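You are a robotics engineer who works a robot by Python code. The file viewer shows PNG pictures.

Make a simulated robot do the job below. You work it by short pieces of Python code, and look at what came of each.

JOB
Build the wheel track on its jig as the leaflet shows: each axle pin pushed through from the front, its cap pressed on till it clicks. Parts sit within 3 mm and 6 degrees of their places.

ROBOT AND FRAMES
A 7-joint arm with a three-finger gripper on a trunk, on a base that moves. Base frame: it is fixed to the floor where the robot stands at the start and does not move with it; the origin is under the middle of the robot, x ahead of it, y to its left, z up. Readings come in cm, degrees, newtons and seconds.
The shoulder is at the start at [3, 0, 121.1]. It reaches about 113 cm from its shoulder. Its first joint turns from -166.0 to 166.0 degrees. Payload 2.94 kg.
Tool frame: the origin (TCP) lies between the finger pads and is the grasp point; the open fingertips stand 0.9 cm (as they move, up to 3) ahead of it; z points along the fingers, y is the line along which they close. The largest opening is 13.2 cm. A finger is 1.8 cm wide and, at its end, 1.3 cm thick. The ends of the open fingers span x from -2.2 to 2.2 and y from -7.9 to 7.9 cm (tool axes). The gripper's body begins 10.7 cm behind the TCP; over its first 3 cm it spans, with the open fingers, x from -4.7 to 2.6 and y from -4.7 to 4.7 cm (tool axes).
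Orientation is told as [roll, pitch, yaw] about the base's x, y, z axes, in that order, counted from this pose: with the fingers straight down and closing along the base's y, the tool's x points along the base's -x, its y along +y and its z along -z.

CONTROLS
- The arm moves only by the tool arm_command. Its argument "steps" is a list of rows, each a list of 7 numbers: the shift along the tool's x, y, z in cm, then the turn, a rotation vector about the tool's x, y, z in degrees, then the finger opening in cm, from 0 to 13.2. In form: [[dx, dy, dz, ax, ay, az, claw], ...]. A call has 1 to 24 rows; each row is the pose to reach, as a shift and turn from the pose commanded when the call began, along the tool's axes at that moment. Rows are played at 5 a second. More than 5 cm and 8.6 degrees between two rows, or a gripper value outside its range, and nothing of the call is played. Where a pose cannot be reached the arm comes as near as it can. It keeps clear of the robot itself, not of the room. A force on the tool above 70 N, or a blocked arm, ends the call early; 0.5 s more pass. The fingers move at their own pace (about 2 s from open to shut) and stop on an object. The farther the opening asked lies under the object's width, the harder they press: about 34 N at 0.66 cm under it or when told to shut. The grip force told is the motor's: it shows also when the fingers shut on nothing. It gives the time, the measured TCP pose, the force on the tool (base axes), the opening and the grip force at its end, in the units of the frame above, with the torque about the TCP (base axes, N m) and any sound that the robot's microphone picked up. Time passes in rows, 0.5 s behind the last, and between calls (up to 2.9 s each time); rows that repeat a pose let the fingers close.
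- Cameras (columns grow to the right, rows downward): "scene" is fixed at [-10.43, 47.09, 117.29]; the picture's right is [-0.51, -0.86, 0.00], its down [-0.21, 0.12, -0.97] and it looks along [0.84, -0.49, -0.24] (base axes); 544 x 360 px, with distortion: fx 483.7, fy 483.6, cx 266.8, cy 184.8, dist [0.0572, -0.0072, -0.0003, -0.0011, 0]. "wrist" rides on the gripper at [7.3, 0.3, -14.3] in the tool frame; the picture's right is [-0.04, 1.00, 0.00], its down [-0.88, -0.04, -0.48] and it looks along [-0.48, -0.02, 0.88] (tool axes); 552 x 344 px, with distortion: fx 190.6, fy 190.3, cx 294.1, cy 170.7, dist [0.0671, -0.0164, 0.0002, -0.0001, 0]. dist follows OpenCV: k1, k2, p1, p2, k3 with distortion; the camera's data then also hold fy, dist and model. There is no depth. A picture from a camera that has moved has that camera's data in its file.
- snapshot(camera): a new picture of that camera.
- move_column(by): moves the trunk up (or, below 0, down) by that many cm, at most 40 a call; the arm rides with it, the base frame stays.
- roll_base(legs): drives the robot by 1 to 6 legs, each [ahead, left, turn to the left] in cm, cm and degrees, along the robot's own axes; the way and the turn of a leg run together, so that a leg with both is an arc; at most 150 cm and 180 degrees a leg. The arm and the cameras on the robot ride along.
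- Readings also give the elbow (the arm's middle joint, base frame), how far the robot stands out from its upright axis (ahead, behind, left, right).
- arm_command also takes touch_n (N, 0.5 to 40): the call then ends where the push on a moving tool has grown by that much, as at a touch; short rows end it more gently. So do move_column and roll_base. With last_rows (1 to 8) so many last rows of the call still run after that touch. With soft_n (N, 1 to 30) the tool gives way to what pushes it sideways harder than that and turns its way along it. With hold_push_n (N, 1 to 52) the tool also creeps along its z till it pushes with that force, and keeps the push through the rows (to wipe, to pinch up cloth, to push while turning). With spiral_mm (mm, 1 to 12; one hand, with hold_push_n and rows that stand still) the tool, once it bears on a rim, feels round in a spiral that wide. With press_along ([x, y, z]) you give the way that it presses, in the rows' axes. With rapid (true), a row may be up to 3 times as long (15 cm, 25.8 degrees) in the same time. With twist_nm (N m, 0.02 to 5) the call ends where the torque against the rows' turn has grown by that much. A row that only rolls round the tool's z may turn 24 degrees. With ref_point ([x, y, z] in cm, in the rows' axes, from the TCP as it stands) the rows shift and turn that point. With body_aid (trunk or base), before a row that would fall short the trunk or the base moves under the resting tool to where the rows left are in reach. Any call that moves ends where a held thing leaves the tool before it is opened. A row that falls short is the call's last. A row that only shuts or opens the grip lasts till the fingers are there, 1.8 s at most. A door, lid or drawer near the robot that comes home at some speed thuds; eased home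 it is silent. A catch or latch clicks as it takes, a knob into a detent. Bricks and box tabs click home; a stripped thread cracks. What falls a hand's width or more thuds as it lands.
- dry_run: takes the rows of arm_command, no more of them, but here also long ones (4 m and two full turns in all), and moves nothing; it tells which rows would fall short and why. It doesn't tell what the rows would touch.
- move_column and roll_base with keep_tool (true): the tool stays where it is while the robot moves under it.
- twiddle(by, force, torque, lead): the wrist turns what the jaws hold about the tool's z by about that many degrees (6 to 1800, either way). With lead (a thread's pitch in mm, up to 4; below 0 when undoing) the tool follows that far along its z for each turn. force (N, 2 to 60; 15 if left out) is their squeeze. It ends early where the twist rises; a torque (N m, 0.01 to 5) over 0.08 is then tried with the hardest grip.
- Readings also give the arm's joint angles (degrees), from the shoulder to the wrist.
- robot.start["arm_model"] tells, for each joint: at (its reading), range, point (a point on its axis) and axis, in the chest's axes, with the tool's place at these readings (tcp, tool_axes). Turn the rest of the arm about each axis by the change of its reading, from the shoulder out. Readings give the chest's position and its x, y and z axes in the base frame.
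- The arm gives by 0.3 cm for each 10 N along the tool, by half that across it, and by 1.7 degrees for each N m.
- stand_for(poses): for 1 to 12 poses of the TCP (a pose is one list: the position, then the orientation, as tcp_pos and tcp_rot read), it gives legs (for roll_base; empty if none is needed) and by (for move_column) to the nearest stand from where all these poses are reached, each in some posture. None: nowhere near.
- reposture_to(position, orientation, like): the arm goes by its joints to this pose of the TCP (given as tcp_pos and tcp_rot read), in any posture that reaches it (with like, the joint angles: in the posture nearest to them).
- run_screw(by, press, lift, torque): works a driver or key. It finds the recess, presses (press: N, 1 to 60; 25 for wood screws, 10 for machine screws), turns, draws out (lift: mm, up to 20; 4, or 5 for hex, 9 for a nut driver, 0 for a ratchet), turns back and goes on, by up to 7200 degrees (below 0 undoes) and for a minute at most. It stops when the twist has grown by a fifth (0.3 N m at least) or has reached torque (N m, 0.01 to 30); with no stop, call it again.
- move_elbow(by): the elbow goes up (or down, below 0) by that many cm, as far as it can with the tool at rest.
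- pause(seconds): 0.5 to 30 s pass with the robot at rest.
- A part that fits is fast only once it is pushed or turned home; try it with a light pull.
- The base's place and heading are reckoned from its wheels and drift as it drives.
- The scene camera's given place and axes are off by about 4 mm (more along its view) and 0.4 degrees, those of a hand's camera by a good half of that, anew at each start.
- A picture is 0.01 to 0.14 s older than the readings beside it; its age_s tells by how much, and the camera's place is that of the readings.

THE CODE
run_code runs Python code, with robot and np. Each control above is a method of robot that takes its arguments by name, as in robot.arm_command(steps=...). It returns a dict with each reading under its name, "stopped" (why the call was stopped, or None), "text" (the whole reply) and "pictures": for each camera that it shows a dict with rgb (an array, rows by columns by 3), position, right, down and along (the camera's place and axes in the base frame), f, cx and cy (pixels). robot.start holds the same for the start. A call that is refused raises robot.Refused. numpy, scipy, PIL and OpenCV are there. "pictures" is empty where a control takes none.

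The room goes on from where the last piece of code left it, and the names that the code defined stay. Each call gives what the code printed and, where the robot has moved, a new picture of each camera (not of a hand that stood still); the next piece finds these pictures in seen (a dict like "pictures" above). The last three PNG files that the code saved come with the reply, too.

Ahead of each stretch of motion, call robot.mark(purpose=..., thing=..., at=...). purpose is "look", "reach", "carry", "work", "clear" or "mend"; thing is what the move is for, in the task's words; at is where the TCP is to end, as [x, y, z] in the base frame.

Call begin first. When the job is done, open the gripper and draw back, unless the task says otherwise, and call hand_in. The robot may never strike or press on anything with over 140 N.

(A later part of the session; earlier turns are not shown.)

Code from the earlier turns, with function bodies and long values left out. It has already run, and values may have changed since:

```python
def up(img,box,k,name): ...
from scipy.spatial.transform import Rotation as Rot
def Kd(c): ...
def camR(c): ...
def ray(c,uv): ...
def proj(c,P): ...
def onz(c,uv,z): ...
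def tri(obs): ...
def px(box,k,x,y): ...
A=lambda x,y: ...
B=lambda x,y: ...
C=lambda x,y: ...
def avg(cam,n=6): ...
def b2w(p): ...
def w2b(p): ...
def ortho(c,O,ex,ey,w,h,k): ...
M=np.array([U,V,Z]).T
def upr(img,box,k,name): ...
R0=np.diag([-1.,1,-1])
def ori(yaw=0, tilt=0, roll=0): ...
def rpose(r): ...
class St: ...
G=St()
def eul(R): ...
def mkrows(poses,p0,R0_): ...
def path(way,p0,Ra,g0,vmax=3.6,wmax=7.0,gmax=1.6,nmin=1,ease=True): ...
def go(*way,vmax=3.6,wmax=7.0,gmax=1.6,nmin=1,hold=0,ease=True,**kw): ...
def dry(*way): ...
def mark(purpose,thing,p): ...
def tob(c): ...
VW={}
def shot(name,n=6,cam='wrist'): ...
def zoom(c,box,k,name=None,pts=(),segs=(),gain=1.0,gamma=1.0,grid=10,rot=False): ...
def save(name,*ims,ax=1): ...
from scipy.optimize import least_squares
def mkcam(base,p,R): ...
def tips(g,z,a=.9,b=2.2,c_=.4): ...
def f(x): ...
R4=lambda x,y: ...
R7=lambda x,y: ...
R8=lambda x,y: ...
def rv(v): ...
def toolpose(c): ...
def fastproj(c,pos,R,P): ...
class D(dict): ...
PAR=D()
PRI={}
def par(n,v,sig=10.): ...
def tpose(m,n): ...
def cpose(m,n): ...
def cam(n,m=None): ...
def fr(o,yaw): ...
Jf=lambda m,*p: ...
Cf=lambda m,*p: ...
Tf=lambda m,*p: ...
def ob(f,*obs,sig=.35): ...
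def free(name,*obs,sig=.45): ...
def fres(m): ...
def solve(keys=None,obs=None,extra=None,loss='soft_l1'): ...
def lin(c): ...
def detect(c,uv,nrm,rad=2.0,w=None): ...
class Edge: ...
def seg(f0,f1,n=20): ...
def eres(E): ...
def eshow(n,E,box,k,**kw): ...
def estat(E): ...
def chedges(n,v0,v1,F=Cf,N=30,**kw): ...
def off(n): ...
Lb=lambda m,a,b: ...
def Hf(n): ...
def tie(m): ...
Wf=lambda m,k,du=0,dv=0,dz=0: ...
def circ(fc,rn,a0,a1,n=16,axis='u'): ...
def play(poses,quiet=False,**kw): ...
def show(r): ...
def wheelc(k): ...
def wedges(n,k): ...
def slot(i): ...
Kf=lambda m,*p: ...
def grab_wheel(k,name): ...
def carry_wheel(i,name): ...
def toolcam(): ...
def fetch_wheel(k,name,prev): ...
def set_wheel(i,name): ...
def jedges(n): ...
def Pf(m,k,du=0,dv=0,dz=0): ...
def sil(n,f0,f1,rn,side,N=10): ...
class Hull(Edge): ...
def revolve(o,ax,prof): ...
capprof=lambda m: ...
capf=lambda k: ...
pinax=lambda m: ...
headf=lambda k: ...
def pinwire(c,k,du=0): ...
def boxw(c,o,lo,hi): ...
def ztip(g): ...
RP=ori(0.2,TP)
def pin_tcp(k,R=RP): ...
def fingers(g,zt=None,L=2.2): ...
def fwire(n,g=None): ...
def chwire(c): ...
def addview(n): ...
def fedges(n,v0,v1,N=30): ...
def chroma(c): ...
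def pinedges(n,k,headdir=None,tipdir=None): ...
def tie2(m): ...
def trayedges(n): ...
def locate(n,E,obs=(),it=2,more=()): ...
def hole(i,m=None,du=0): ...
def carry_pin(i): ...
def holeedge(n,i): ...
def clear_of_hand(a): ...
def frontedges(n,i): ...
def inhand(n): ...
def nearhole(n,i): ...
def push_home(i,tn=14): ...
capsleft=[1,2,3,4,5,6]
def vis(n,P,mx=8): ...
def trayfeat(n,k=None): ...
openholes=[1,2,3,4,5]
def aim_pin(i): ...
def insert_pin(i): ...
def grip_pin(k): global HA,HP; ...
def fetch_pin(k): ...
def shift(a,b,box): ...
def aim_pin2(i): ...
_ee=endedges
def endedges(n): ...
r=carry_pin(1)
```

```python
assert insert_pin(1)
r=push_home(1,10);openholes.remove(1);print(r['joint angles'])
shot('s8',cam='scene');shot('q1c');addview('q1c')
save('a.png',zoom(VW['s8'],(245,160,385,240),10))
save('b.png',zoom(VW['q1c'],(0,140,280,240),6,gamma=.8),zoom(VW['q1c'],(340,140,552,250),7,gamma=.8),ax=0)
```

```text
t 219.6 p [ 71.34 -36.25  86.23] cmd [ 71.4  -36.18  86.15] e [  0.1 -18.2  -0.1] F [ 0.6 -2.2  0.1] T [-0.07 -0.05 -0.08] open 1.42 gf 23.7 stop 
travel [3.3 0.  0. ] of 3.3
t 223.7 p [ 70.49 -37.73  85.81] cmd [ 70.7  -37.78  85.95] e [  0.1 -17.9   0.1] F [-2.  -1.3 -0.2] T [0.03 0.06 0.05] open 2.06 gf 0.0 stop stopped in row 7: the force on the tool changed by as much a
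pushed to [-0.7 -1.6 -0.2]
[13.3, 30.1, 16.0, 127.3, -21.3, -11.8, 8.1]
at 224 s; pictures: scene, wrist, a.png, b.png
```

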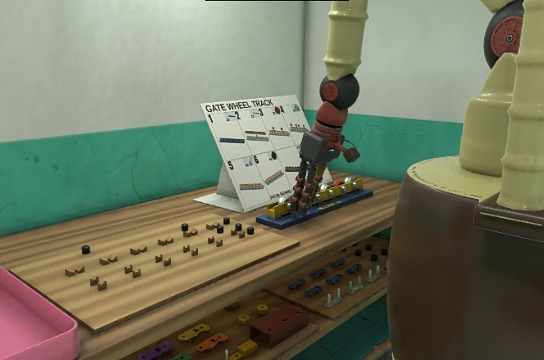

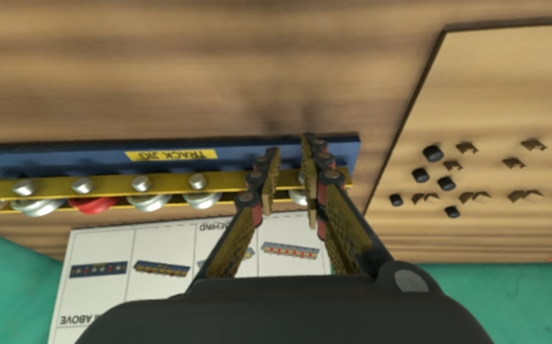

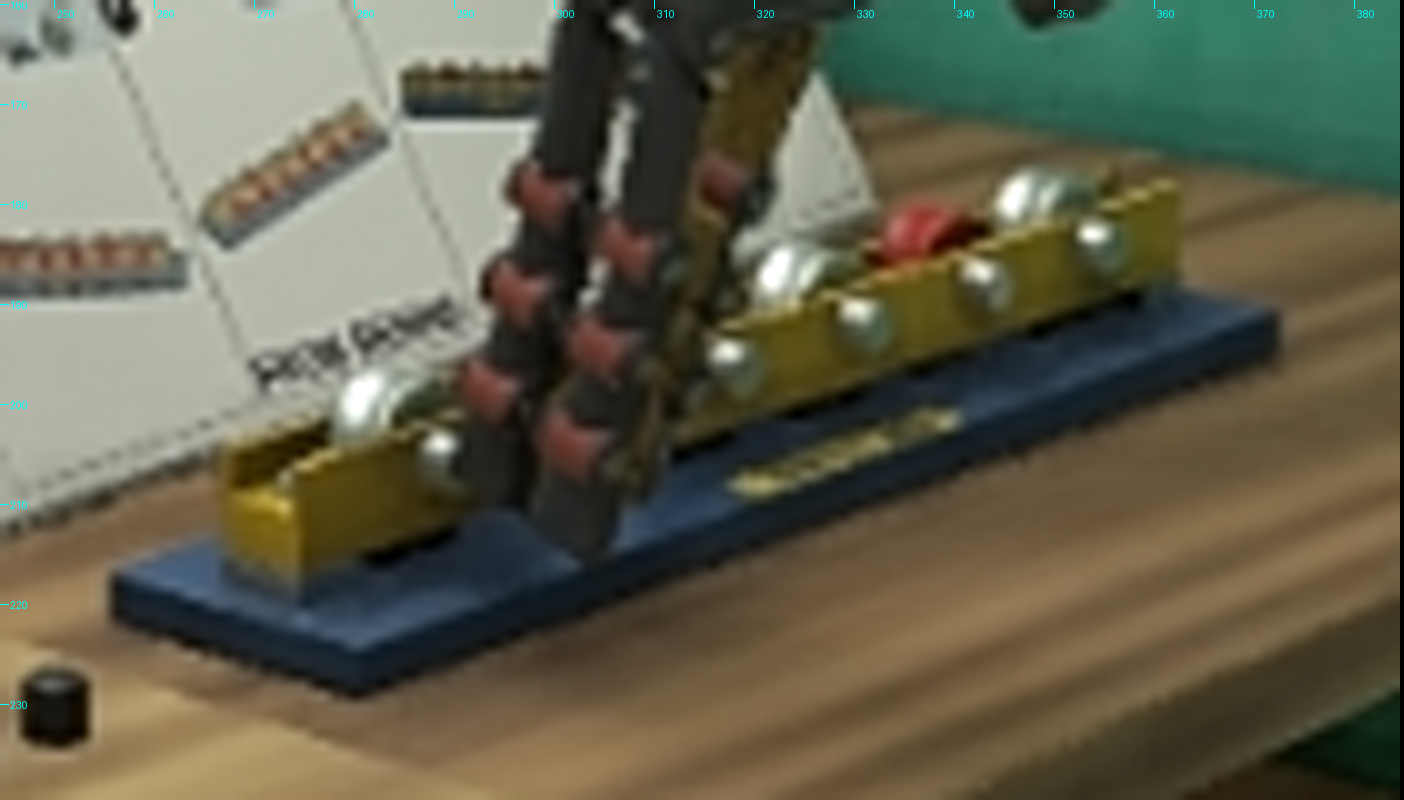

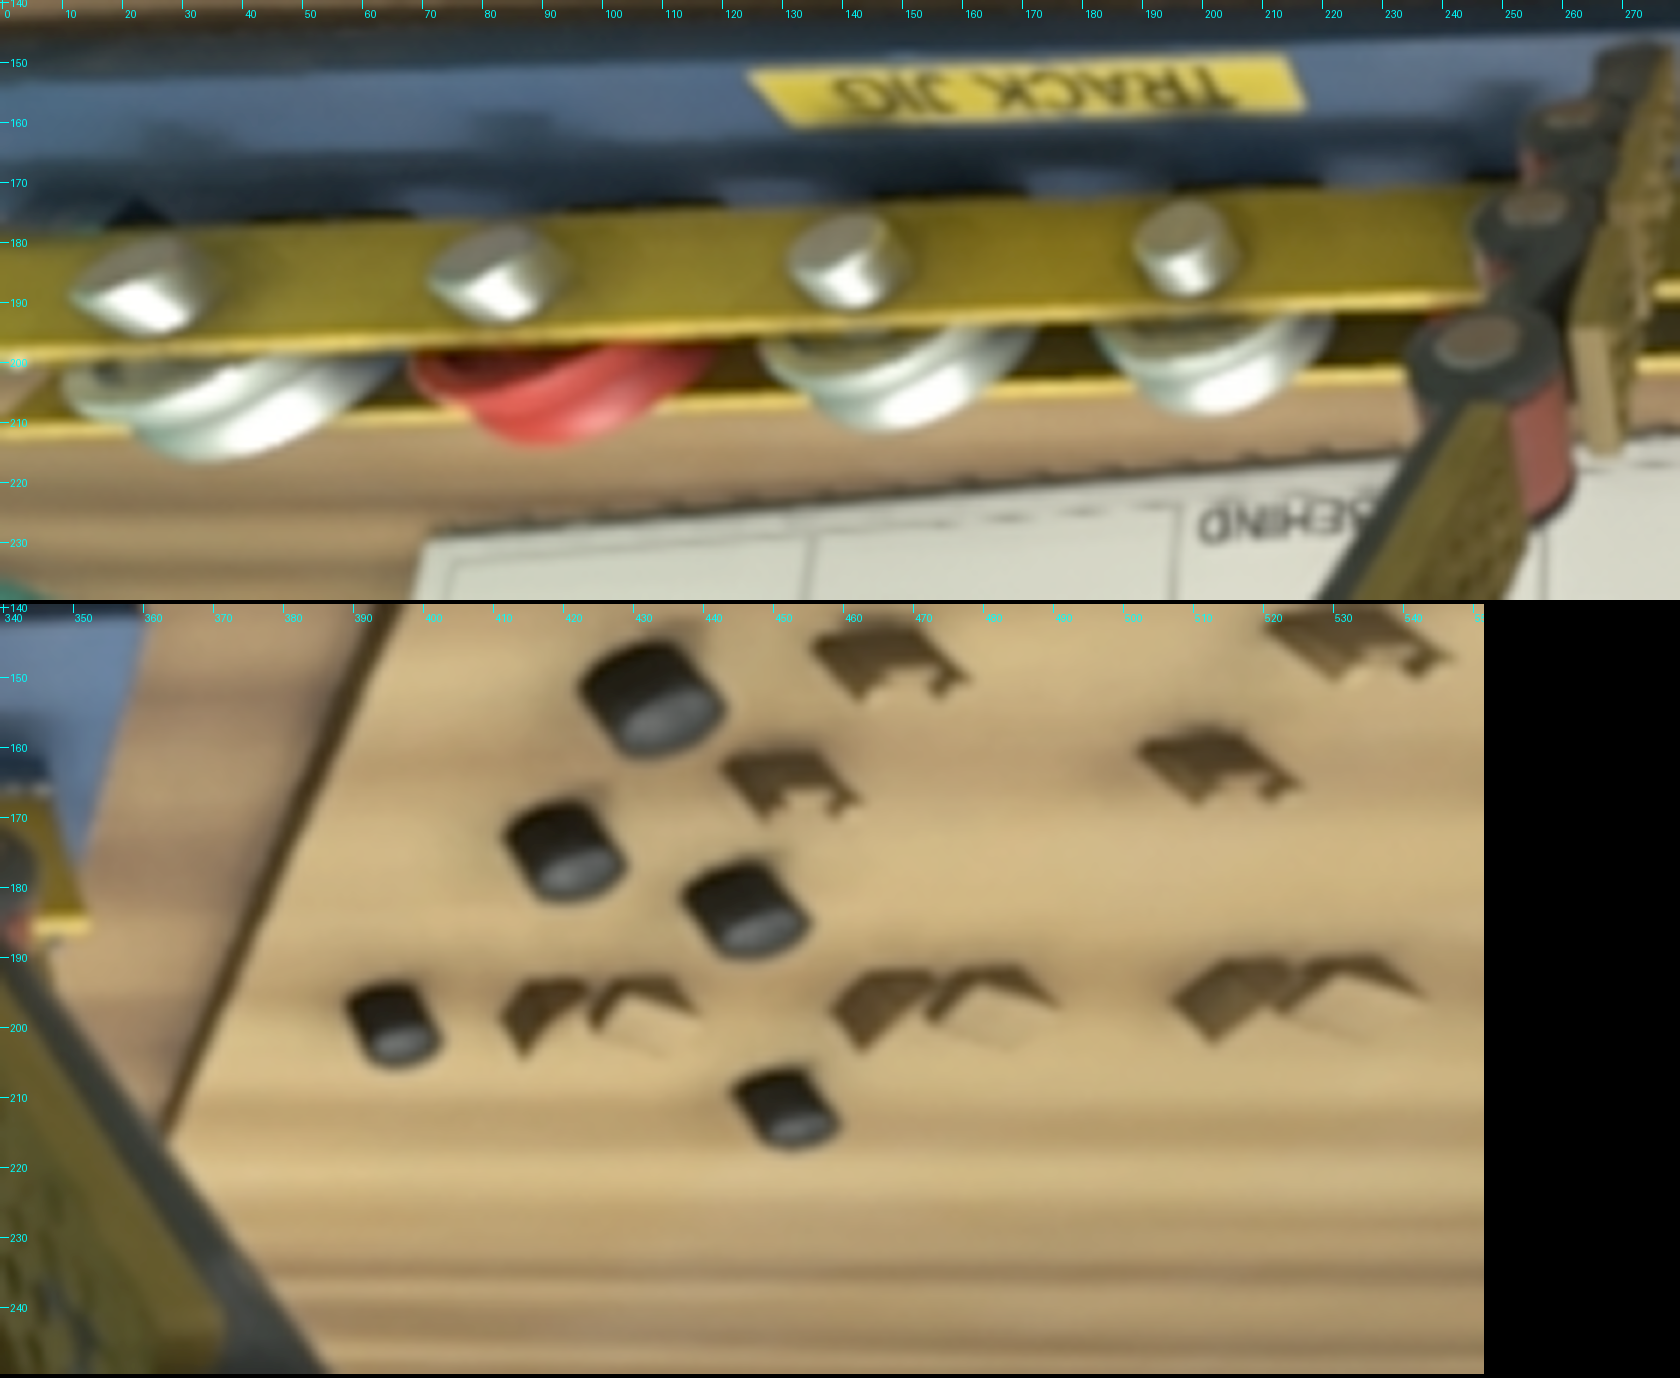

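```python
oldtray=(PAR.tray.copy(),PAR.Ty)
def capedge(n,j,**kw): return Hull(n,capf(j),np.arange(0,360,15),w=[.6,.5,.2],rad=2.5,neff=6,**kw)
n='q1c'
E=frontedges(n,1)[:3]+endedges(n)
locate(n,E,it=3);estat(E);print(off(n))
E8=[]
for n in('q1c','q1','q2'):
    E8+=[capedge(n,j) for j in(1,2,3,4,6)]+[Edge(n,seg(lambda m:Tf(m,1,0,0),lambda m:Tf(m,20,0,0)),keep=clear_of_hand,w=[.6,.5,.3],rad=3),Edge(n,seg(lambda m:Tf(m,0,.5,0),lambda m:Tf(m,0,12,0)),w=[-.6,-.5,-.3])]
E8+=[capedge('s8',j) for j in capsleft]+[capedge('p1',5)]
PRI['tray']=(PAR.tray.copy(),np.array([.3,.3,.001]));PRI['Ty']=(np.array(PAR.Ty),np.array(.3))
old={j:PAR['cp%d'%j].copy() for j in capsleft}
for _ in range(3):
    for e in E8:e.find()
    solve(['tray','Ty']+['cp%d'%j for j in capsleft],[],[eres(E8)])
estat(E8);print(PAR.tray-oldtray[0],PAR.Ty-oldtray[1],[(j,(PAR['cp%d'%j]-old[j]).round(2).tolist()) for j in capsleft])
save('a.png',eshow('q1c',E8,(350,20,552,240),5),eshow('s8',E8,(175,210,260,245),8))
```

```text
[('q1c', 9, 0.09), ('q1c', 21, -0.16), ('q1c', 20, 0.2), ('q1c', 10, 0.46), ('q1c', 10, -0.34), ('q1c', 0, None), ('q1c', 0, None)]
(array([-0.24314345,  0.10824162, -0.22593811]), array([0.01579852, 0.31906747, 0.10934342]))
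[('q1c', 24, -0.08), ('q1c', 24, -0.29), ('q1c', 24, -0.25), ('q1c', 24, -0.21), ('q1c', 24, -0.34), ('q1c', 20, -0.14), ('q1c', 11, 0.07), ('q1', 24, 0.01), ('q1', 24, -0.07), ('q1', 24, -0.18), ('q1', 24, -0.15), ('q1', 24, -0.21), ('q1', 20, -0.04), ('q1', 17, -0.41), ('q2', 24, -0.15), ('q2', 24, -0.18), ('q2', 24, -0.33), ('q2', 24, -0.18), ('q2', 24, -0.26), ('q2', 20, 0.25), ('q2', 8, 0.21), ('s8', 24, 0.03), ('s8', 23, 0.06), ('s8', 24, -0.0), ('s8', 24, -0.11), ('s8', 24, 0.01), ('s8', 24, -0.09), ('p1', 24, -0.05)]
[ 0.03210171 -0.26350958  0.00027266] -0.1611299236503925 [(1, [0.09, -0.15]), (2, [0.07, -0.16]), (3, [0.06, -0.15]), (4, [0.06, -0.16]), (5, [-0.04, -0.09]), (6, [0.05, -0.15])]
at 224 s; pictures: a.png
```

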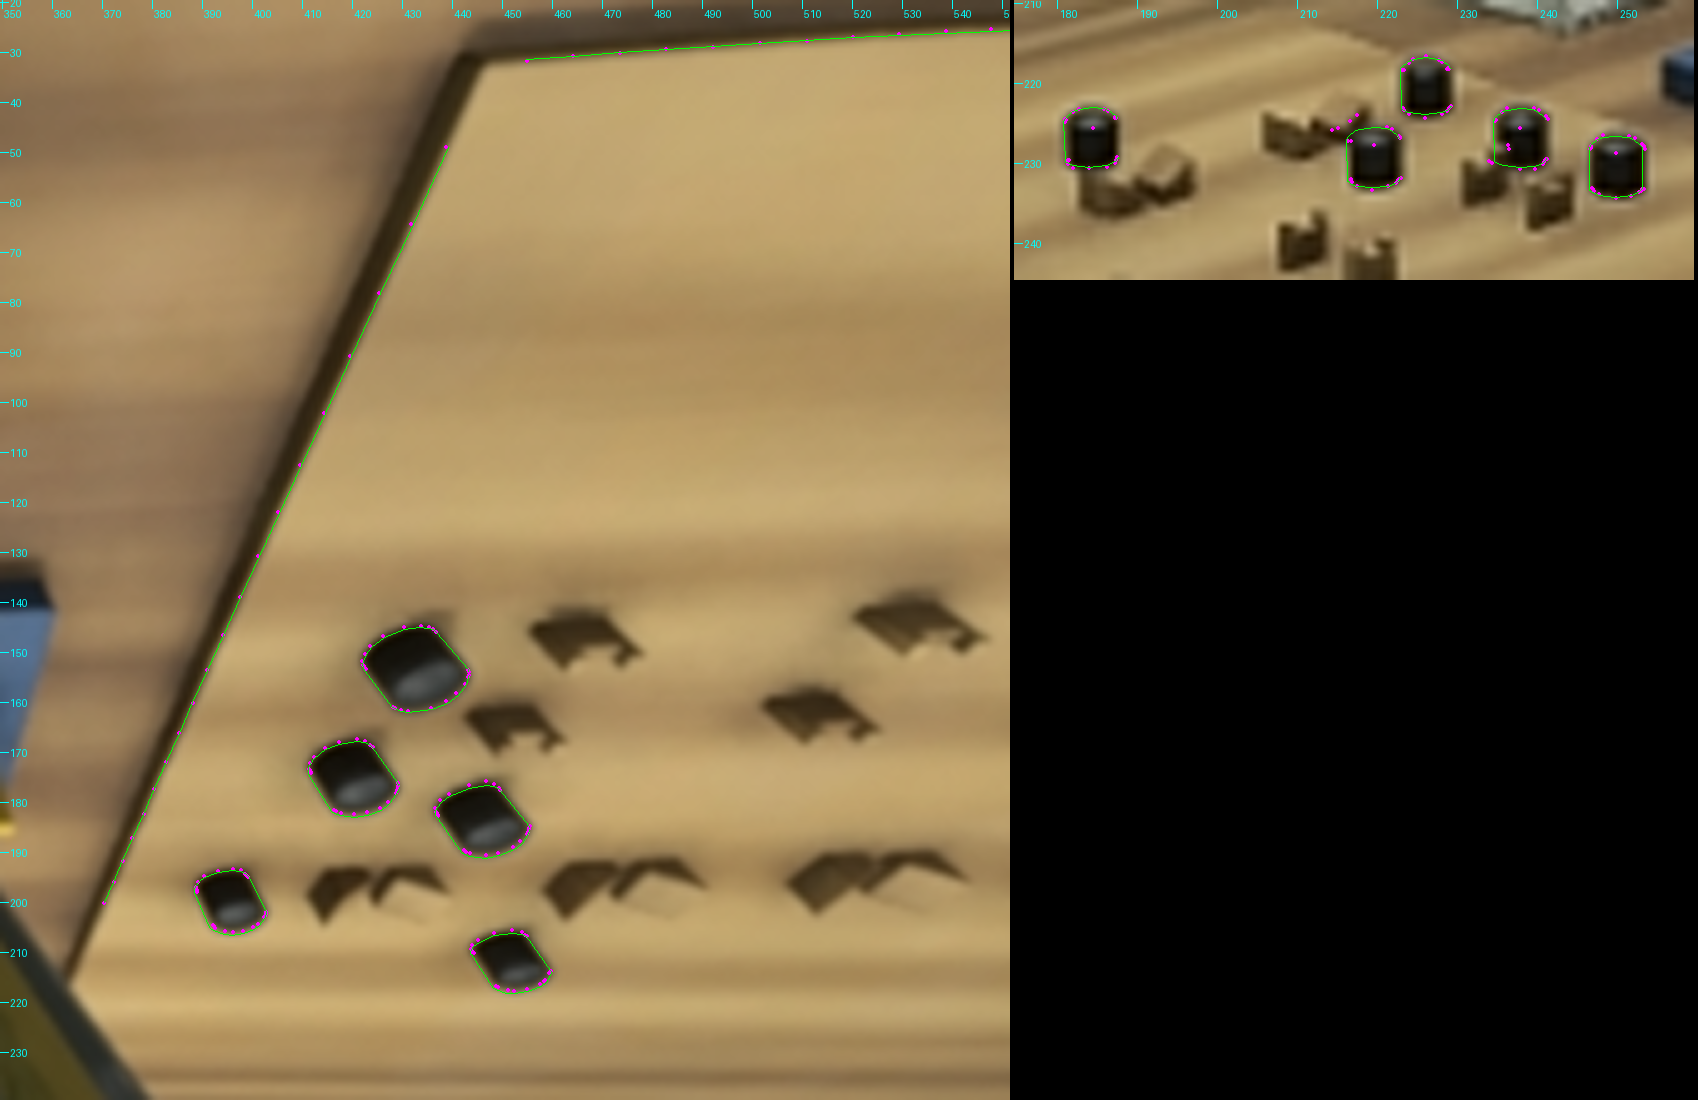

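```python
ptrue=tpose(PAR,'q1c')[0];G.off=np.array([.05,.05,.12]);G.p=ptrue+[.04,0,0]-G.off
SH=np.array([.06,-.155,0])
def obstacles(skip=None):
    O=[];z0=PAR.tray[2]
    for k in range(1,7):
        o=Pf(PAR,k)+SH
        for du in(1.12,3.62): O.append(((o[0]+du-.2,o[1]-.75,z0),(o[0]+du+.2,o[1]+.75,z0+1.35)))
        w=wheelc(k)+SH;O.append(((w[0]-.65,w[1]-1.5,z0),(w[0]+.65,w[1]+1.5,z0+1.3)))
    for j in capsleft:
        if j!=skip: c=PAR['cp%d'%j];O.append(((c[0]-.7,c[1]-.7,z0),(c[0]+.7,c[1]+.7,z0+1.4)))
    return np.array(O)
def handpts(g):
    P=[];zt=ztip(g)
    for x0,x1,s_ in((-.9,.9,-1),(.4,2.2,1),(-2.2,-.4,1)):
        for y1,z0,z1 in((1.35,zt-2.3,zt+.2),(2.2,zt-3.2,zt-1.6)):
            P.append(np.stack(np.meshgrid(np.linspace(x0,x1,7),s_*(g/2+np.linspace(0,y1,6)),np.linspace(z0,z1,9)),-1).reshape(-1,3))
    return np.concatenate(P)
def clearance(p,R,g,O):
    P=p+handpts(g)@R.T;d=np.maximum(np.maximum(O[:,0][None]-P[:,None],P[:,None]-O[:,1][None]),0);return np.linalg.norm(d,axis=-1).min()
TA=28;TB=26;X0=.82
def cap_tcp(j,R,gap=.05):
    zt=ztip(2.1);low=(R@np.array([2.2,0,zt+.2]))[2];q=R@np.array([X0,-.05,zt]);c=PAR['cp%d'%j]
    return np.array([c[0]-q[0],c[1]-q[1],PAR.tray[2]+gap-low])
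for j in capsleft:
    print(j,[(y,round(clearance(cap_tcp(j,ori(y,TA)),ori(y,TA),2.1,obstacles(j)),2)) for y in(-30,-20,-10,0,10,20,30,45,60)])
```

```text
1 [(-30, np.float64(0.0)), (-20, np.float64(0.0)), (-10, np.float64(0.0)), (0, np.float64(0.0)), (10, np.float64(0.0)), (20, np.float64(0.0)), (30, np.float64(0.1)), (45, np.float64(0.0)), (60, np.float64(0.09))]
2 [(-30, np.float64(0.34)), (-20, np.float64(0.16)), (-10, np.float64(0.0)), (0, np.float64(0.0)), (10, np.float64(0.0)), (20, np.float64(0.0)), (30, np.float64(0.02)), (45, np.float64(0.01)), (60, np.float64(0.0))]
3 [(-30, np.float64(0.42)), (-20, np.float64(0.57)), (-10, np.float64(0.66)), (0, np.float64(0.89)), (10, np.float64(0.78)), (20, np.float64(0.48)), (30, np.float64(0.27)), (45, np.float64(0.15)), (60, np.float64(0.08))]
4 [(-30, np.float64(0.0)), (-20, np.float64(0.0)), (-10, np.float64(0.0)), (0, np.float64(0.1)), (10, np.float64(0.0)), (20, np.float64(0.0)), (30, np.float64(0.0)), (45, np.float64(0.11)), (60, np.float64(0.36))]
5 [(-30, np.float64(4.2)), (-20, np.float64(4.58)), (-10, np.float64(4.44)), (0, np.float64(4.18)), (10, np.float64(3.95)), (20, np.float64(3.57)), (30, np.float64(3.1)), (45, np.float64(2.72)), (60, np.float64(2.66))]
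6 [(-30, np.float64(1.62)), (-20, np.float64(1.33)), (-10, np.float64(1.08)), (0, np.float64(0.88)), (10, np.float64(0.49)), (20, np.float64(0.24)), (30, np.float64(0.08)), (45, np.float64(0.0)), (60, np.float64(0.0))]
at 224 s; pictures: none, as the robot has not moved
```

```python
sv=list(capsleft)
for order in([3,2,1,4],[3,1,2,4],[3,4,2,1]):
    capsleft=list(sv)
    for j in order:
        print(j,[(y,float(round(clearance(cap_tcp(j,ori(y,TA)),ori(y,TA),2.0,obstacles(j)),2))) for y in range(-105,121,15)])
        capsleft.remove(j)
    print()
capsleft=list(sv)
```

```text
3 [(-105, 0.11), (-90, 0.35), (-75, 0.13), (-60, 0.09), (-45, 0.17), (-30, 0.42), (-15, 0.61), (0, 0.87), (15, 0.63), (30, 0.29), (45, 0.19), (60, 0.11), (75, 0.24), (90, 0.35), (105, 0.46), (120, 0.24)]
2 [(-105, 0.2), (-90, 0.5), (-75, 0.48), (-60, 0.61), (-45, 0.74), (-30, 0.34), (-15, 0.08), (0, 0.0), (15, 0.0), (30, 0.06), (45, 0.03), (60, 0.0), (75, 0.08), (90, 0.36), (105, 0.19), (120, 0.02)]
1 [(-105, 0.77), (-90, 0.45), (-75, 0.03), (-60, 0.29), (-45, 0.1), (-30, 0.0), (-15, 0.0), (0, 0.0), (15, 0.0), (30, 0.07), (45, 0.0), (60, 0.21), (75, 0.36), (90, 0.59), (105, 0.22), (120, 0.39)]
4 [(-105, 1.26), (-90, 0.74), (-75, 0.43), (-60, 0.13), (-45, 0.0), (-30, 0.0), (-15, 0.0), (0, 0.15), (15, 0.0), (30, 0.0), (45, 0.12), (60, 0.35), (75, 0.54), (90, 0.79), (105, 0.71), (120, 0.34)]

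3 [(-105, 0.11), (-90, 0.35), (-75, 0.13), (-60, 0.09), (-45, 0.17), (-30, 0.42), (-15, 0.61), (0, 0.87), (15, 0.63), (30, 0.29), (45, 0.19), (60, 0.11), (75, 0.24), (90, 0.35), (105, 0.46), (120, 0.24)]
1 [(-105, 0.08), (-90, 0.4), (-75, 0.03), (-60, 0.02), (-45, 0.09), (-30, 0.0), (-15, 0.0), (0, 0.0), (15, 0.0), (30, 0.07), (45, 0.0), (60, 0.11), (75, 0.2), (90, 0.5), (105, 0.22), (120, 0.39)]
2 [(-105, 1.0), (-90, 1.32), (-75, 1.54), (-60, 1.18), (-45, 0.74), (-30, 0.34), (-15, 0.08), (0, 0.0), (15, 0.0), (30, 0.06), (45, 0.04), (60, 0.0), (75, 0.15), (90, 0.36), (105, 0.52), (120, 0.87)]
4 [(-105, 1.26), (-90, 0.74), (-75, 0.43), (-60, 0.13), (-45, 0.0), (-30, 0.0), (-15, 0.0), (0, 0.15), (15, 0.0), (30, 0.0), (45, 0.12), (60, 0.35), (75, 0.54), (90, 0.79), (105, 0.71), (120, 0.34)]

3 [(-105, 0.11), (-90, 0.35), (-75, 0.13), (-60, 0.09), (-45, 0.17), (-30, 0.42), (-15, 0.61), (0, 0.87), (15, 0.63), (30, 0.29), (45, 0.19), (60, 0.11), (75, 0.24), (90, 0.35), (105, 0.46), (120, 0.24)]
4 [(-105, 1.26), (-90, 0.74), (-75, 0.43), (-60, 0.13), (-45, 0.0), (-30, 0.0), (-15, 0.0), (0, 0.15), (15, 0.0), (30, 0.0), (45, 0.12), (60, 0.35), (75, 0.54), (90, 0.79), (105, 0.71), (120, 0.34)]
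2 [(-105, 0.2), (-90, 0.5), (-75, 0.48), (-60, 0.61), (-45, 0.74), (-30, 0.34), (-15, 0.08), (0, 0.0), (15, 0.0), (30, 0.06), (45, 0.03), (60, 0.0), (75, 0.08), (90, 0.36), (105, 0.19), (120, 0.02)]
1 [(-105, 0.77), (-90, 0.45), (-75, 0.03), (-60, 0.29), (-45, 0.1), (-30, 0.0), (-15, 0.0), (0, 0.0), (15, 0.0), (30, 0.07), (45, 0.0), (60, 0.21), (75, 0.36), (90, 0.59), (105, 0.22), (120, 0.39)]
at 224 s; pictures: none, as the robot has not moved
```

```python
RA=ori(90,TA);RB=ori(90,-TB);RV=ori(90,0)
p=G.p.copy();mark('clear','axle pin',[73,-30,88.5])
r=go((p+[-1,.3,.5],None,None),([70.5,-33,88],ori(4,12),None),([74,-27.5,89],ori(30,-2),2.4),wmax=6)
print(r['joint angles'])
dry((cap_tcp(3,RA)+[0,0,1.8],RA,None),(cap_tcp(3,RA),None,None),(np.array([78.5,-17,84.5]),RB,None))
```

```text
t 229.3 p [ 71.5  -31.06  88.82] cmd [ 74.  -27.5  89. ] e [-0.5 -8.4 10.6] F [-0.1  0.9 -0.3] T [-0.01  0.03  0.  ] open 2.2 gf 0.0 stop 
   | out of reach, approached as far as the arm can: row 5 (row 5: joint 5 at its end (1 is at the shoulder); short by 1.4 cm and 5.0 degrees)
[3.6, 37.6, -4.2, 132.6, -162.5, -5.7, 148.4]
would fall short: row 3 (row 3: the arm can't take that pose from this posture; short by 1.1 cm and 29.0 degrees; another posture of the arm reaches the last pose; with body_aid the robot looks for a place from which the rows are in reach)
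at 229 s; pictures: scene, wrist
```

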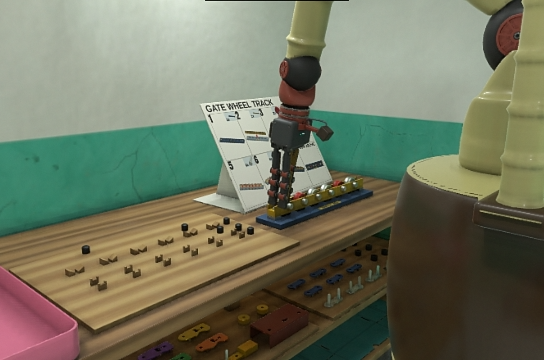

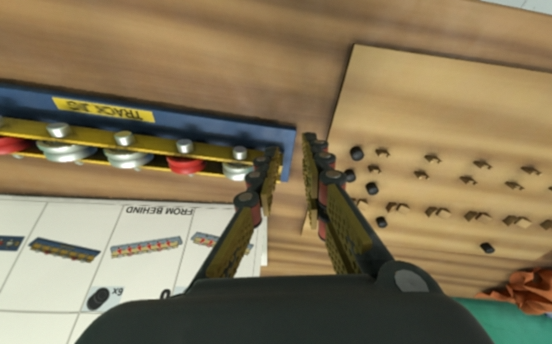

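```python
AM=robot.start['arm_model']
def fk(q,r=None):
    r=r or G.r;R=np.eye(3);t=np.zeros(3)
    for a,a0,pt,ax in zip(q,AM['at'],AM['point'],AM['axis']):
        ax=np.array(ax)/np.linalg.norm(ax);Ri=Rot.from_rotvec(ax*np.radians(a-a0)).as_matrix();ti=np.array(pt)-Ri@np.array(pt)
        t=t+R@ti;R=R@Ri
    Cx=np.array(r['chest axes']).T
    return w2b(np.array(r['chest position'])+Cx@(R@np.array(AM['tcp'])+t)),M.T@Cx@R@np.array(AM['tool_axes']).T
def ik(p,R,q0,wq=.02):
    lo,hi=np.array(AM['range']).T
    def f(q):
        a,b=fk(q);return np.r_[a-p,Rot.from_matrix(b@R.T).as_rotvec(degrees=True),(q[2]-q0[2])*wq]
    return least_squares(f,np.clip(q0,lo+1,hi-1),bounds=(lo,hi)).x
q=np.array(G.r['joint angles']);print(fk(q)[0],eul(fk(q)[1]))
tg=cap_tcp(3,RA)+[0,0,6]
for j3 in(-4,15,30):
    q1=ik(tg,RA,np.array([-5,30,j3,110,-60,30,-20.]));print(q1.round(1),(fk(q1)[0]-tg).round(2))
    print([ (fk(q+(q1-q)*t)[0]).round(1).tolist() for t in np.linspace(0,1,9)])
    print([ round(float((fk(q+(q1-q)*t)[0]+handpts(2.2)@fk(q+(q1-q)*t)[1].T)[:,2].min()),1) for t in np.linspace(0,1,9)])
```

```text
[ 71.30424487 -30.82282343  89.03328418] [-0.51111161 -8.6135228  10.68480962]
[   3.2   45.7   -4.   113.8 -129.6  -37.6   42.6] [ 0. -0. -0.]
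[[71.3, -30.8, 89.0], [71.8, -30.0, 88.7], [72.4, -28.9, 88.5], [73.1, -27.6, 88.5], [73.9, -26.1, 88.5], [74.9, -24.5, 88.8], [76.1, -22.7, 89.2], [77.3, -20.9, 89.7], [78.7, -19.1, 90.5]]
[85.5, 85.3, 85.1, 85.0, 85.0, 85.2, 85.6, 86.0, 86.7]
[   3.2   35.9   15.   103.2 -131.   -38.5   44.4] [-0. -0. -0.]
[[71.3, -30.8, 89.0], [71.9, -29.9, 88.8], [72.6, -28.9, 88.6], [73.3, -27.6, 88.5], [74.2, -26.1, 88.6], [75.2, -24.5, 88.8], [76.2, -22.8, 89.2], [77.4, -20.9, 89.8], [78.7, -19.1, 90.5]]
[85.5, 85.3, 85.2, 85.0, 85.0, 85.2, 85.6, 86.0, 86.7]
[   3.2   28.    30.    93.7   46.9   40.1 -132.9] [-0.  0. -0.]
[[71.3, -30.8, 89.0], [76.2, -31.9, 89.6], [79.3, -34.6, 90.1], [80.0, -37.3, 90.1], [78.5, -38.6, 89.5], [76.1, -37.2, 88.6], [74.5, -32.8, 87.9], [75.1, -26.2, 88.3], [78.7, -19.1, 90.5]]
[85.5, 85.7, 86.0, 86.0, 85.6, 84.7, 84.5, 84.6, 86.7]
at 229 s; pictures: none, as the robot has not moved
```

```python
def bodypts():
    b=np.stack(np.meshgrid([-4.7,2.8],[-4.7,4.7],[-18,-10.7]),-1).reshape(-1,3);c=np.stack(np.meshgrid([5,9.8],[-2,2.5],[-17,-12.5]),-1).reshape(-1,3)
    return np.r_[b,c]
def roomclear(p,R,g=2.2):
    P=p+np.r_[handpts(g),bodypts()]@R.T
    O=np.array([[(71.5,-70.3,79),(79.6,-30.4,81.1)],[(73.3,-69.2,81),(78.3,-31.5,85.5)],[(62.7,-26.5,79),(92.7,20,82.1)],[(59,-90,70),(112,60,79.9)]])
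    d=np.linalg.norm(np.maximum(np.maximum(O[:,0][None]-P[:,None],P[:,None]-O[:,1][None]),0),axis=-1).min()
    dl=np.hypot(np.maximum((85.8+.566*(P[:,2]-80)-P[:,0])*.87,0),np.maximum(P[:,1]+31.5,0)).min()
    return round(float(min(d,dl)),1)
for tg,R in[([76,-22,95],ori(90,10)),([76,-22,97],ori(90,10)),([75,-21,96],ori(90,0)),([77,-20,97],ori(90,20))]:
    q1=ik(np.array(tg,float),R,np.array([-5,25,30,100,10,30,-90.]));print(tg,q1.round(1))
    print([roomclear(*fk(q+(q1-q)*t)) for t in np.linspace(0,1,13)],[ (fk(q+(q1-q)*t)[0]).round(0).tolist() for t in np.linspace(0,1,5)])
```

```text
[76, -22, 95] [  -2.2   17.6   30.    99.4   18.3   33.9 -103.2]
[0.6, 1.2, 1.6, 2.2, 3.0, 3.8, 4.2, 4.5, 4.3, 4.5, 5.0, 6.2, 9.4] [[71.0, -31.0, 89.0], [79.0, -32.0, 92.0], [81.0, -36.0, 94.0], [77.0, -33.0, 94.0], [76.0, -22.0, 95.0]]
[76, -22, 97] [  -2.2   15.5   30.    99.3   17.3   36.  -102. ]
[0.6, 1.4, 2.0, 2.8, 3.9, 4.8, 5.4, 5.8, 5.7, 5.9, 6.6, 7.8, 11.2] [[71.0, -31.0, 89.0], [80.0, -33.0, 92.0], [81.0, -36.0, 95.0], [78.0, -33.0, 95.0], [76.0, -22.0, 97.0]]
[75, -21, 96] [-8.500e+00  1.570e+01  3.000e+01  1.001e+02  1.000e-01  3.410e+01
 -8.170e+01]
[0.6, 1.3, 2.2, 2.9, 3.8, 4.9, 5.6, 6.0, 6.2, 6.4, 6.9, 8.2, 10.7] [[71.0, -31.0, 89.0], [80.0, -31.0, 92.0], [82.0, -33.0, 95.0], [79.0, -31.0, 95.0], [75.0, -21.0, 96.0]]
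[77, -20, 97] [   0.6   17.7   30.    97.7   32.6   39.6 -117. ]
[0.6, 1.2, 1.7, 2.5, 3.4, 4.1, 4.5, 4.5, 4.5, 4.8, 5.5, 8.0, 11.1] [[71.0, -31.0, 89.0], [80.0, -34.0, 92.0], [80.0, -38.0, 94.0], [76.0, -33.0, 94.0], [77.0, -20.0, 97.0]]
at 229 s; pictures: none, as the robot has not moved
```

```python
mark('mend','arm posture for the caps',[76,-22,98])
r=robot.move_column(by=4);G.r=r
tg=np.array([76,-22,98.]);R=ori(90,10);q1=ik(tg,R,np.array([-5,25,30,100,10,30,-90.]));print(q1.round(1))
r=robot.reposture_to(position=[float(x) for x in b2w(tg)],orientation=[float(x) for x in Rot.from_matrix(M@R@R0).as_euler('xyz',degrees=True)],like=[float(x) for x in q1])
G.r=r;G.p,G.R,G.g=tg,R,2.2;show(r);print(r['joint angles'],r['trunk travel left (down, up)'])
dry((cap_tcp(3,RA)+[0,0,1.8],RA,None),(cap_tcp(3,RA),None,None),(np.array([78.5,-17,84.5]),RB,None),(np.array([78.5,-17,84]),RV,None),(np.array([80,-36,87]),ori(0,0),None),(np.array([80,-64,87]),ori(0,0),None))
```

```text
[  -2.3   18.5   30.    99.5   18.8   32.9 -103.7]
t 236.6 p [ 75.82 -21.98  97.91] cmd [ 76. -22.  98.] e [ 0.1 -9.8 90. ] F [-0.8  0.4 -0.6] T [ 0.02  0.01 -0.02] open 2.2 gf 0.0 stop 
[-2.3, 39.2, -10.4, 123.0, 20.7, 29.3, -105.9] [-30.7, 23.3]
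every row is in reach
at 237 s; pictures: scene, wrist
```

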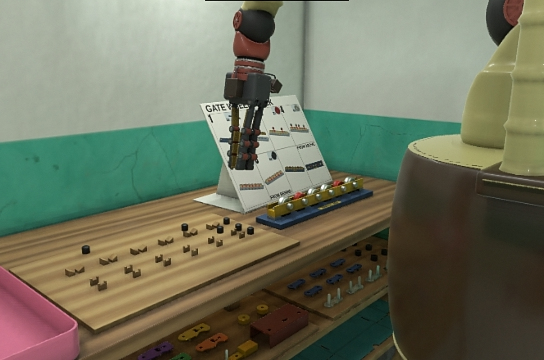

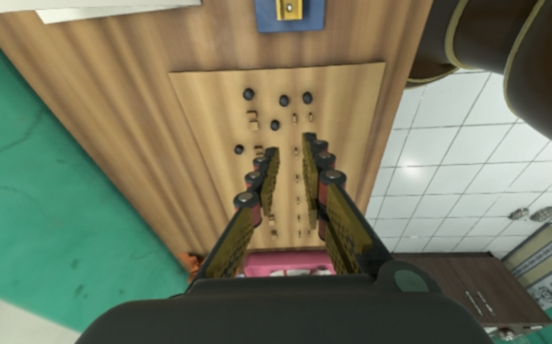

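```python
G.off=np.array([-.1,0,0.])
w=cap_tcp(3,RA);mark('reach','cap',w)
r=robot.move_column(by=-8);G.r=r;G.p=G.p+[0,0,-8];show(r)
r=go((w-G.off+[0,0,1.7],RA,2.0));print(r['joint angles'])
def tray90(n):
    v=VW[n]['tp'][0][1]-PAR.tray[1];E=[]
    E.append(Edge(n,seg(lambda m:Tf(m,0,.8,0),lambda m:Tf(m,0,45,0),45),w=[.6,.5,.3],keep=clear_of_hand,rad=2.5))
    E.append(Edge(n,seg(lambda m:Tf(m,m.tw,.8,0),lambda m:Tf(m,m.tw,45,0),45),w=[-.6,-.6,-.1],keep=clear_of_hand,rad=2.5))
    E.append(Edge(n,seg(lambda m:Tf(m,1,0,0),lambda m:Tf(m,28.5,0,0),30),w=[-.6,-.5,-.3],keep=clear_of_hand,rad=2.5))
    return E
n='k3';shot(n);addview(n)
E=tray90(n)+[capedge(n,j) for j in capsleft if j==3 or vis(n,capf(j)(PAR)[::9])]
for e in E:e.find()
estat(E);save('a.png',eshow(n,E,(60,0,500,280),4))
```

```text
t 238.2 p [ 75.84 -22.06  90.05] cmd [ 76. -22.  90.] e [ 0.1 -9.8 90. ] F [-0.6 -1.  -0.6] T [-0.02 -0.03 -0.02] open 2.2 gf 0.1 stop 
t 239.7 p [ 78.84 -19.22  86.16] cmd [ 78.85 -19.1   86.22] e [  0.1 -28.   90.1] F [ 0.9  0.1 -0.4] T [ 0.   -0.02 -0.01] open 2.03 gf 0.0 stop 
[3.2, 47.2, -8.3, 116.6, 50.3, 37.5, -137.6]
[('k3', 15, 1.84), ('k3', 22, -1.96), ('k3', 18, -1.22), ('k3', 24, 0.13), ('k3', 24, -0.04), ('k3', 24, -0.19), ('k3', 24, -0.38), ('k3', 24, -0.34)]
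at 240 s; pictures: scene, wrist, a.png
```

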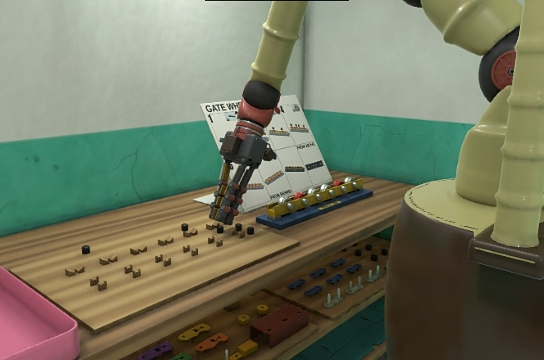

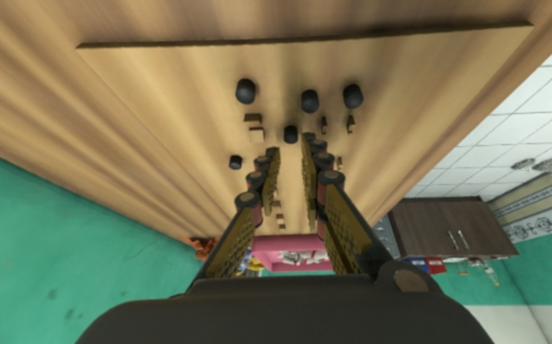

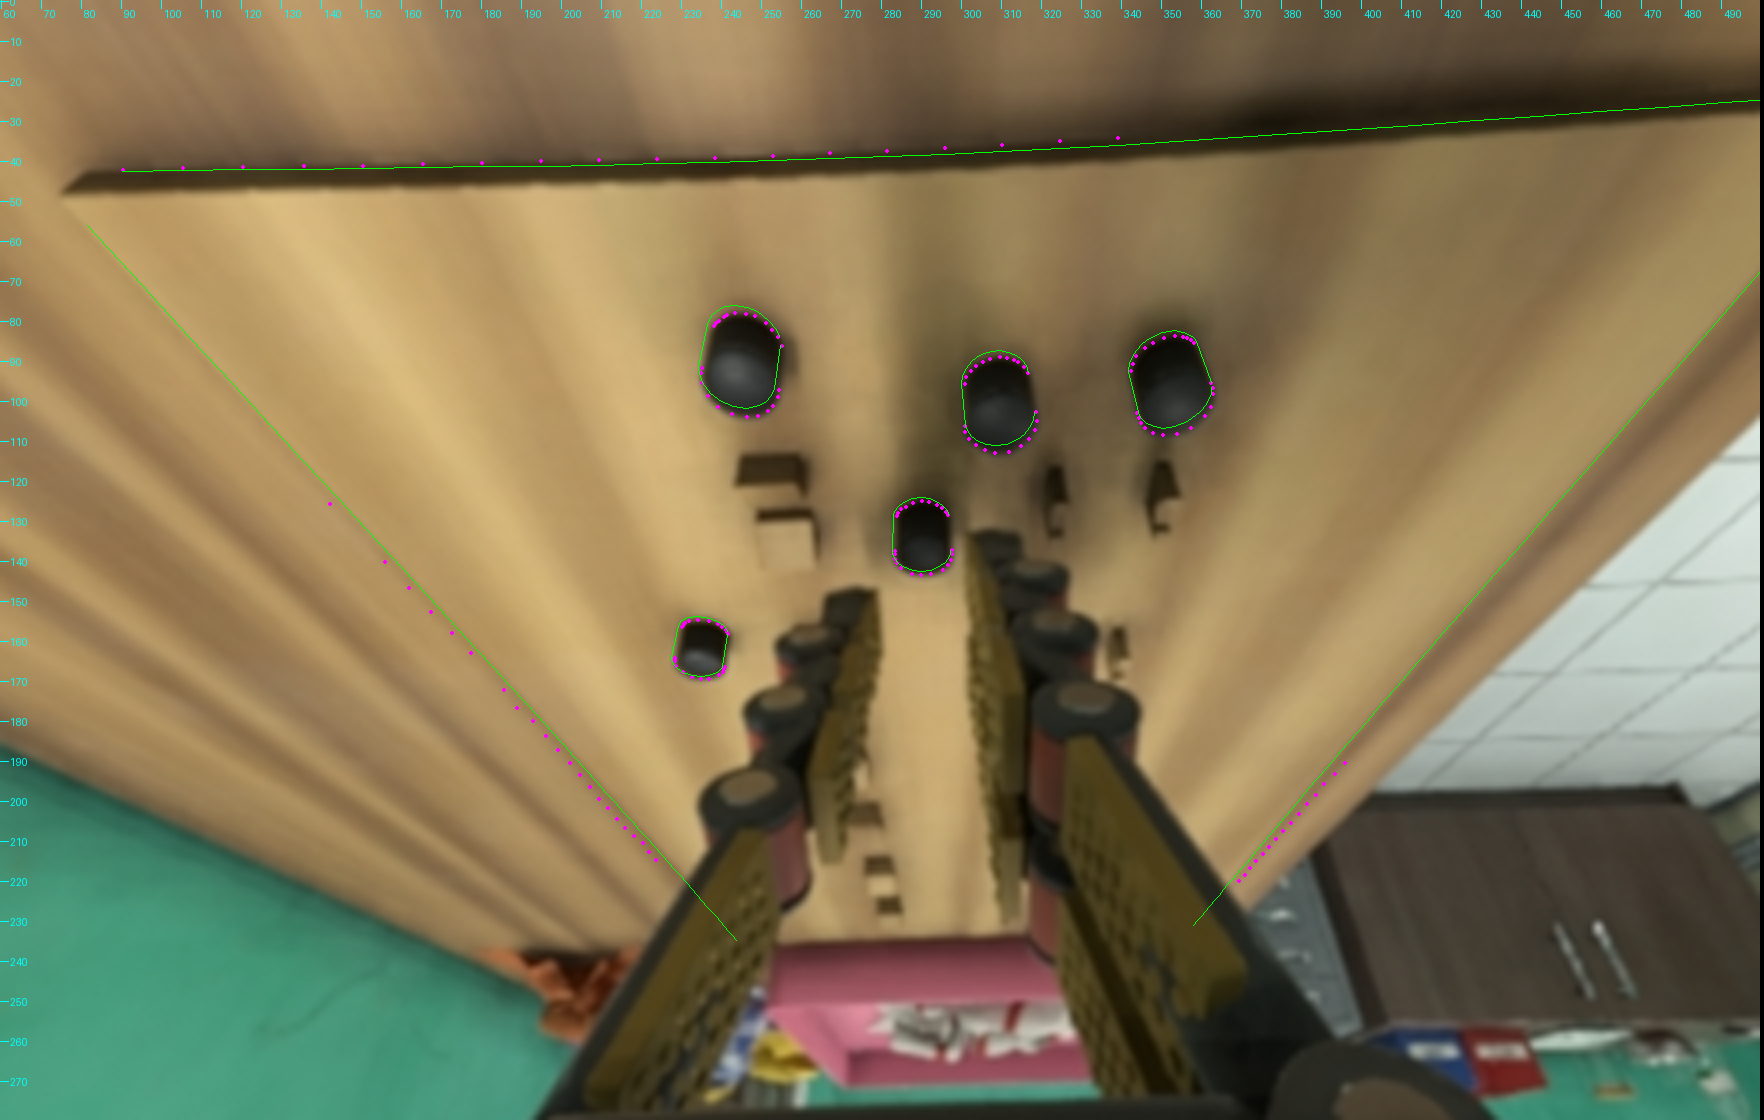

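```python
def tray90(n):
    E=[]
    E.append(Edge(n,seg(lambda m:Tf(m,0,.8,0),lambda m:Tf(m,0,40,0),45),w=[-.5,-1.2,0],keep=clear_of_hand,rad=2.5,sig=.4))
    E.append(Edge(n,seg(lambda m:Tf(m,m.tw,.8,0),lambda m:Tf(m,m.tw,40,0),45),w=[.5,1.2,0],keep=clear_of_hand,rad=2.5,sig=.4))
    E.append(Edge(n,seg(lambda m:Tf(m,1,0,0),lambda m:Tf(m,28.5,0,0),30),w=[.6,.7,.2],keep=clear_of_hand,rad=2.5))
    return E
PAR['tray']=oldtray[0]+SH;PAR['Ty']=float(oldtray[1]-.1)
n='k3';Ec=[capedge(n,j) for j in capsleft if j==3 or vis(n,capf(j)(PAR)[::9])]
locate(n,Ec,it=3);print(off(n))
E=tray90(n)
for e in E:e.find()
estat(E+Ec)
PRI['tray']=(PAR.tray.copy(),np.array([.1,.1,.001]));PRI['Ty']=(np.array(PAR.Ty),np.array(.1));PRI['tw']=(np.array(PAR.tw),np.array(.1))
for j in capsleft: PRI['cp%d'%j]=(PAR['cp%d'%j].copy(),np.array(.03))
sd=locate(n,E+Ec,it=3,more=['tray','Ty','tw']+['cp%d'%j for j in capsleft]);estat(E+Ec);print(off(n),sd[n+'_p'],PAR.tray,PAR.Ty,PAR.tw)
save('a.png',eshow(n,E+Ec,(60,0,552,240),3))
```

```text
(array([-0.01305228, -0.28768331, -0.16219141]), array([-0.01387138,  0.06097387,  0.17933198]))
[('k3', 41, -0.7), ('k3', 34, 0.61), ('k3', 30, -0.79), ('k3', 24, 0.21), ('k3', 24, 0.13), ('k3', 24, -0.11), ('k3', 24, 0.06), ('k3', 24, -0.21)]
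[('k3', 41, -0.13), ('k3', 34, 0.11), ('k3', 29, -0.02), ('k3', 24, 0.22), ('k3', 24, 0.19), ('k3', 24, -0.02), ('k3', 24, 0.12), ('k3', 24, -0.17)]
(array([-0.01116236, -0.30460024, -0.13323267]), array([0.03530306, 0.12457783, 0.12336368])) [0.01790171 0.02906886 0.03060158] [ 62.90315445 -26.45284487  80.60815505] 0.17220179826029353 29.691747936136906
at 240 s; pictures: a.png
```

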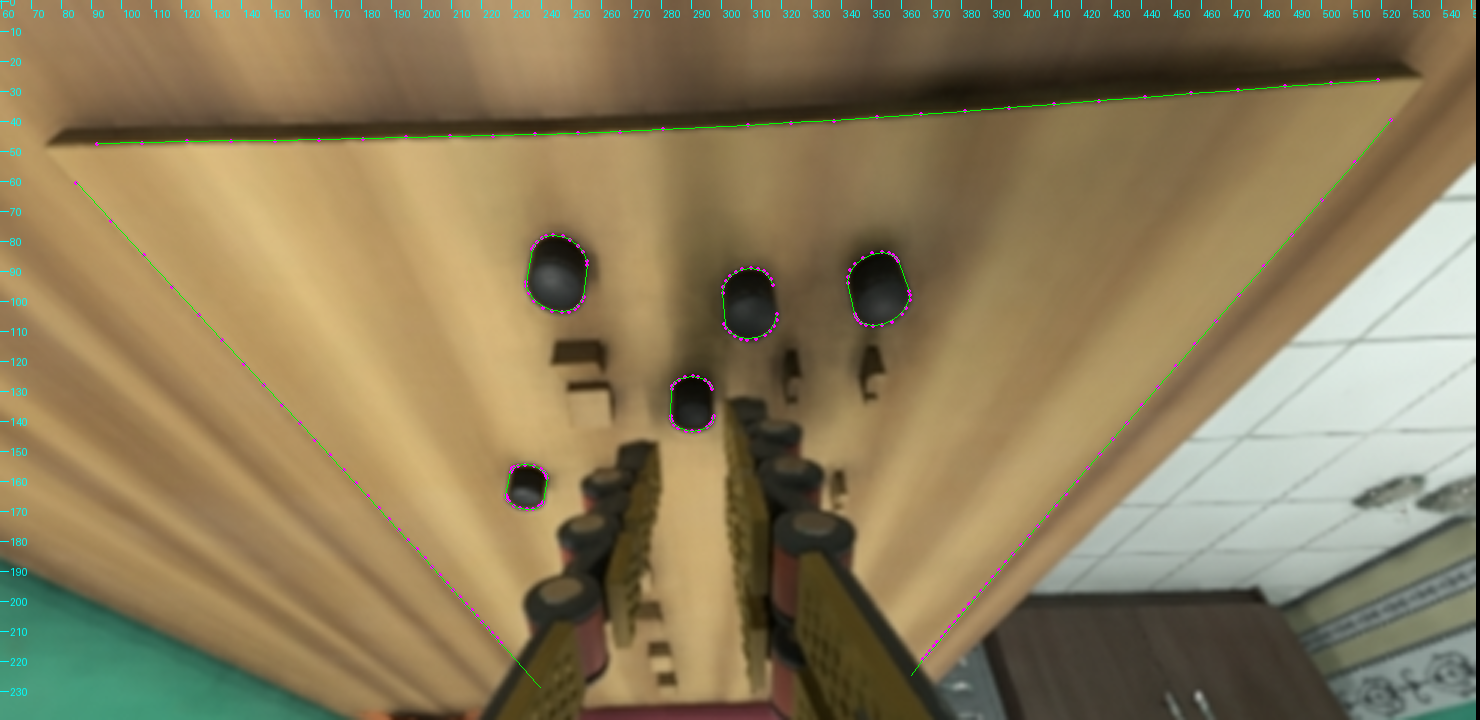

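```python
G.off=off('k3')[0];R=tpose(PAR,'k3')[1];w=cap_tcp(3,R)-G.off
r=go((w+[0,0,.9],None,None),(w+[0,0,-.12],None,None),vmax=.3,touch_n=2.5);print('gap cmd',G.p[2]-w[2]+.05)
n='k3b';shot(n,4);addview(n);E=tray90(n)+[capedge(n,j) for j in capsleft if j!=3 and vis(n,capf(j)(PAR)[::9])];locate(n,E,it=3)
p,R=tpose(PAR,n);print(off(n),'corner over tray',(p+R@np.array([2.2,1.5,ztip(2)+.2]))[2]-PAR.tray[2],'cap base in hand',R.T@(np.r_[PAR.cp3,PAR.tray[2]]-p),'h=1.05',R.T@(np.r_[PAR.cp3,PAR.tray[2]+1.05]-p))
save('a.png',zoom(VW[n],(260,115,330,185),12,gamma=.8,segs=fwire(n)+[list(capedge(n,3).uv(PAR)[0])]))
```

```text
t 241.5 p [ 78.86 -18.74  84.6 ] cmd [ 78.77 -18.81  84.53] e [  0.2 -28.   90.1] F [ 0.1  0.1 -0.6] T [ 0.01 -0.    0.  ] open 2.03 gf 0.2 stop 
gap cmd -0.06999999999999033
(array([ 0.1149975 , -0.19799991, -0.15342427]), array([0.06549754, 0.17442814, 0.1223148 ])) corner over tray -0.08138142946734206 cap base in hand [1.26130387 0.07152605 3.59667408] h=1.05 [0.76729852 0.07472132 2.67014912]
at 242 s; pictures: scene, wrist, a.png
```

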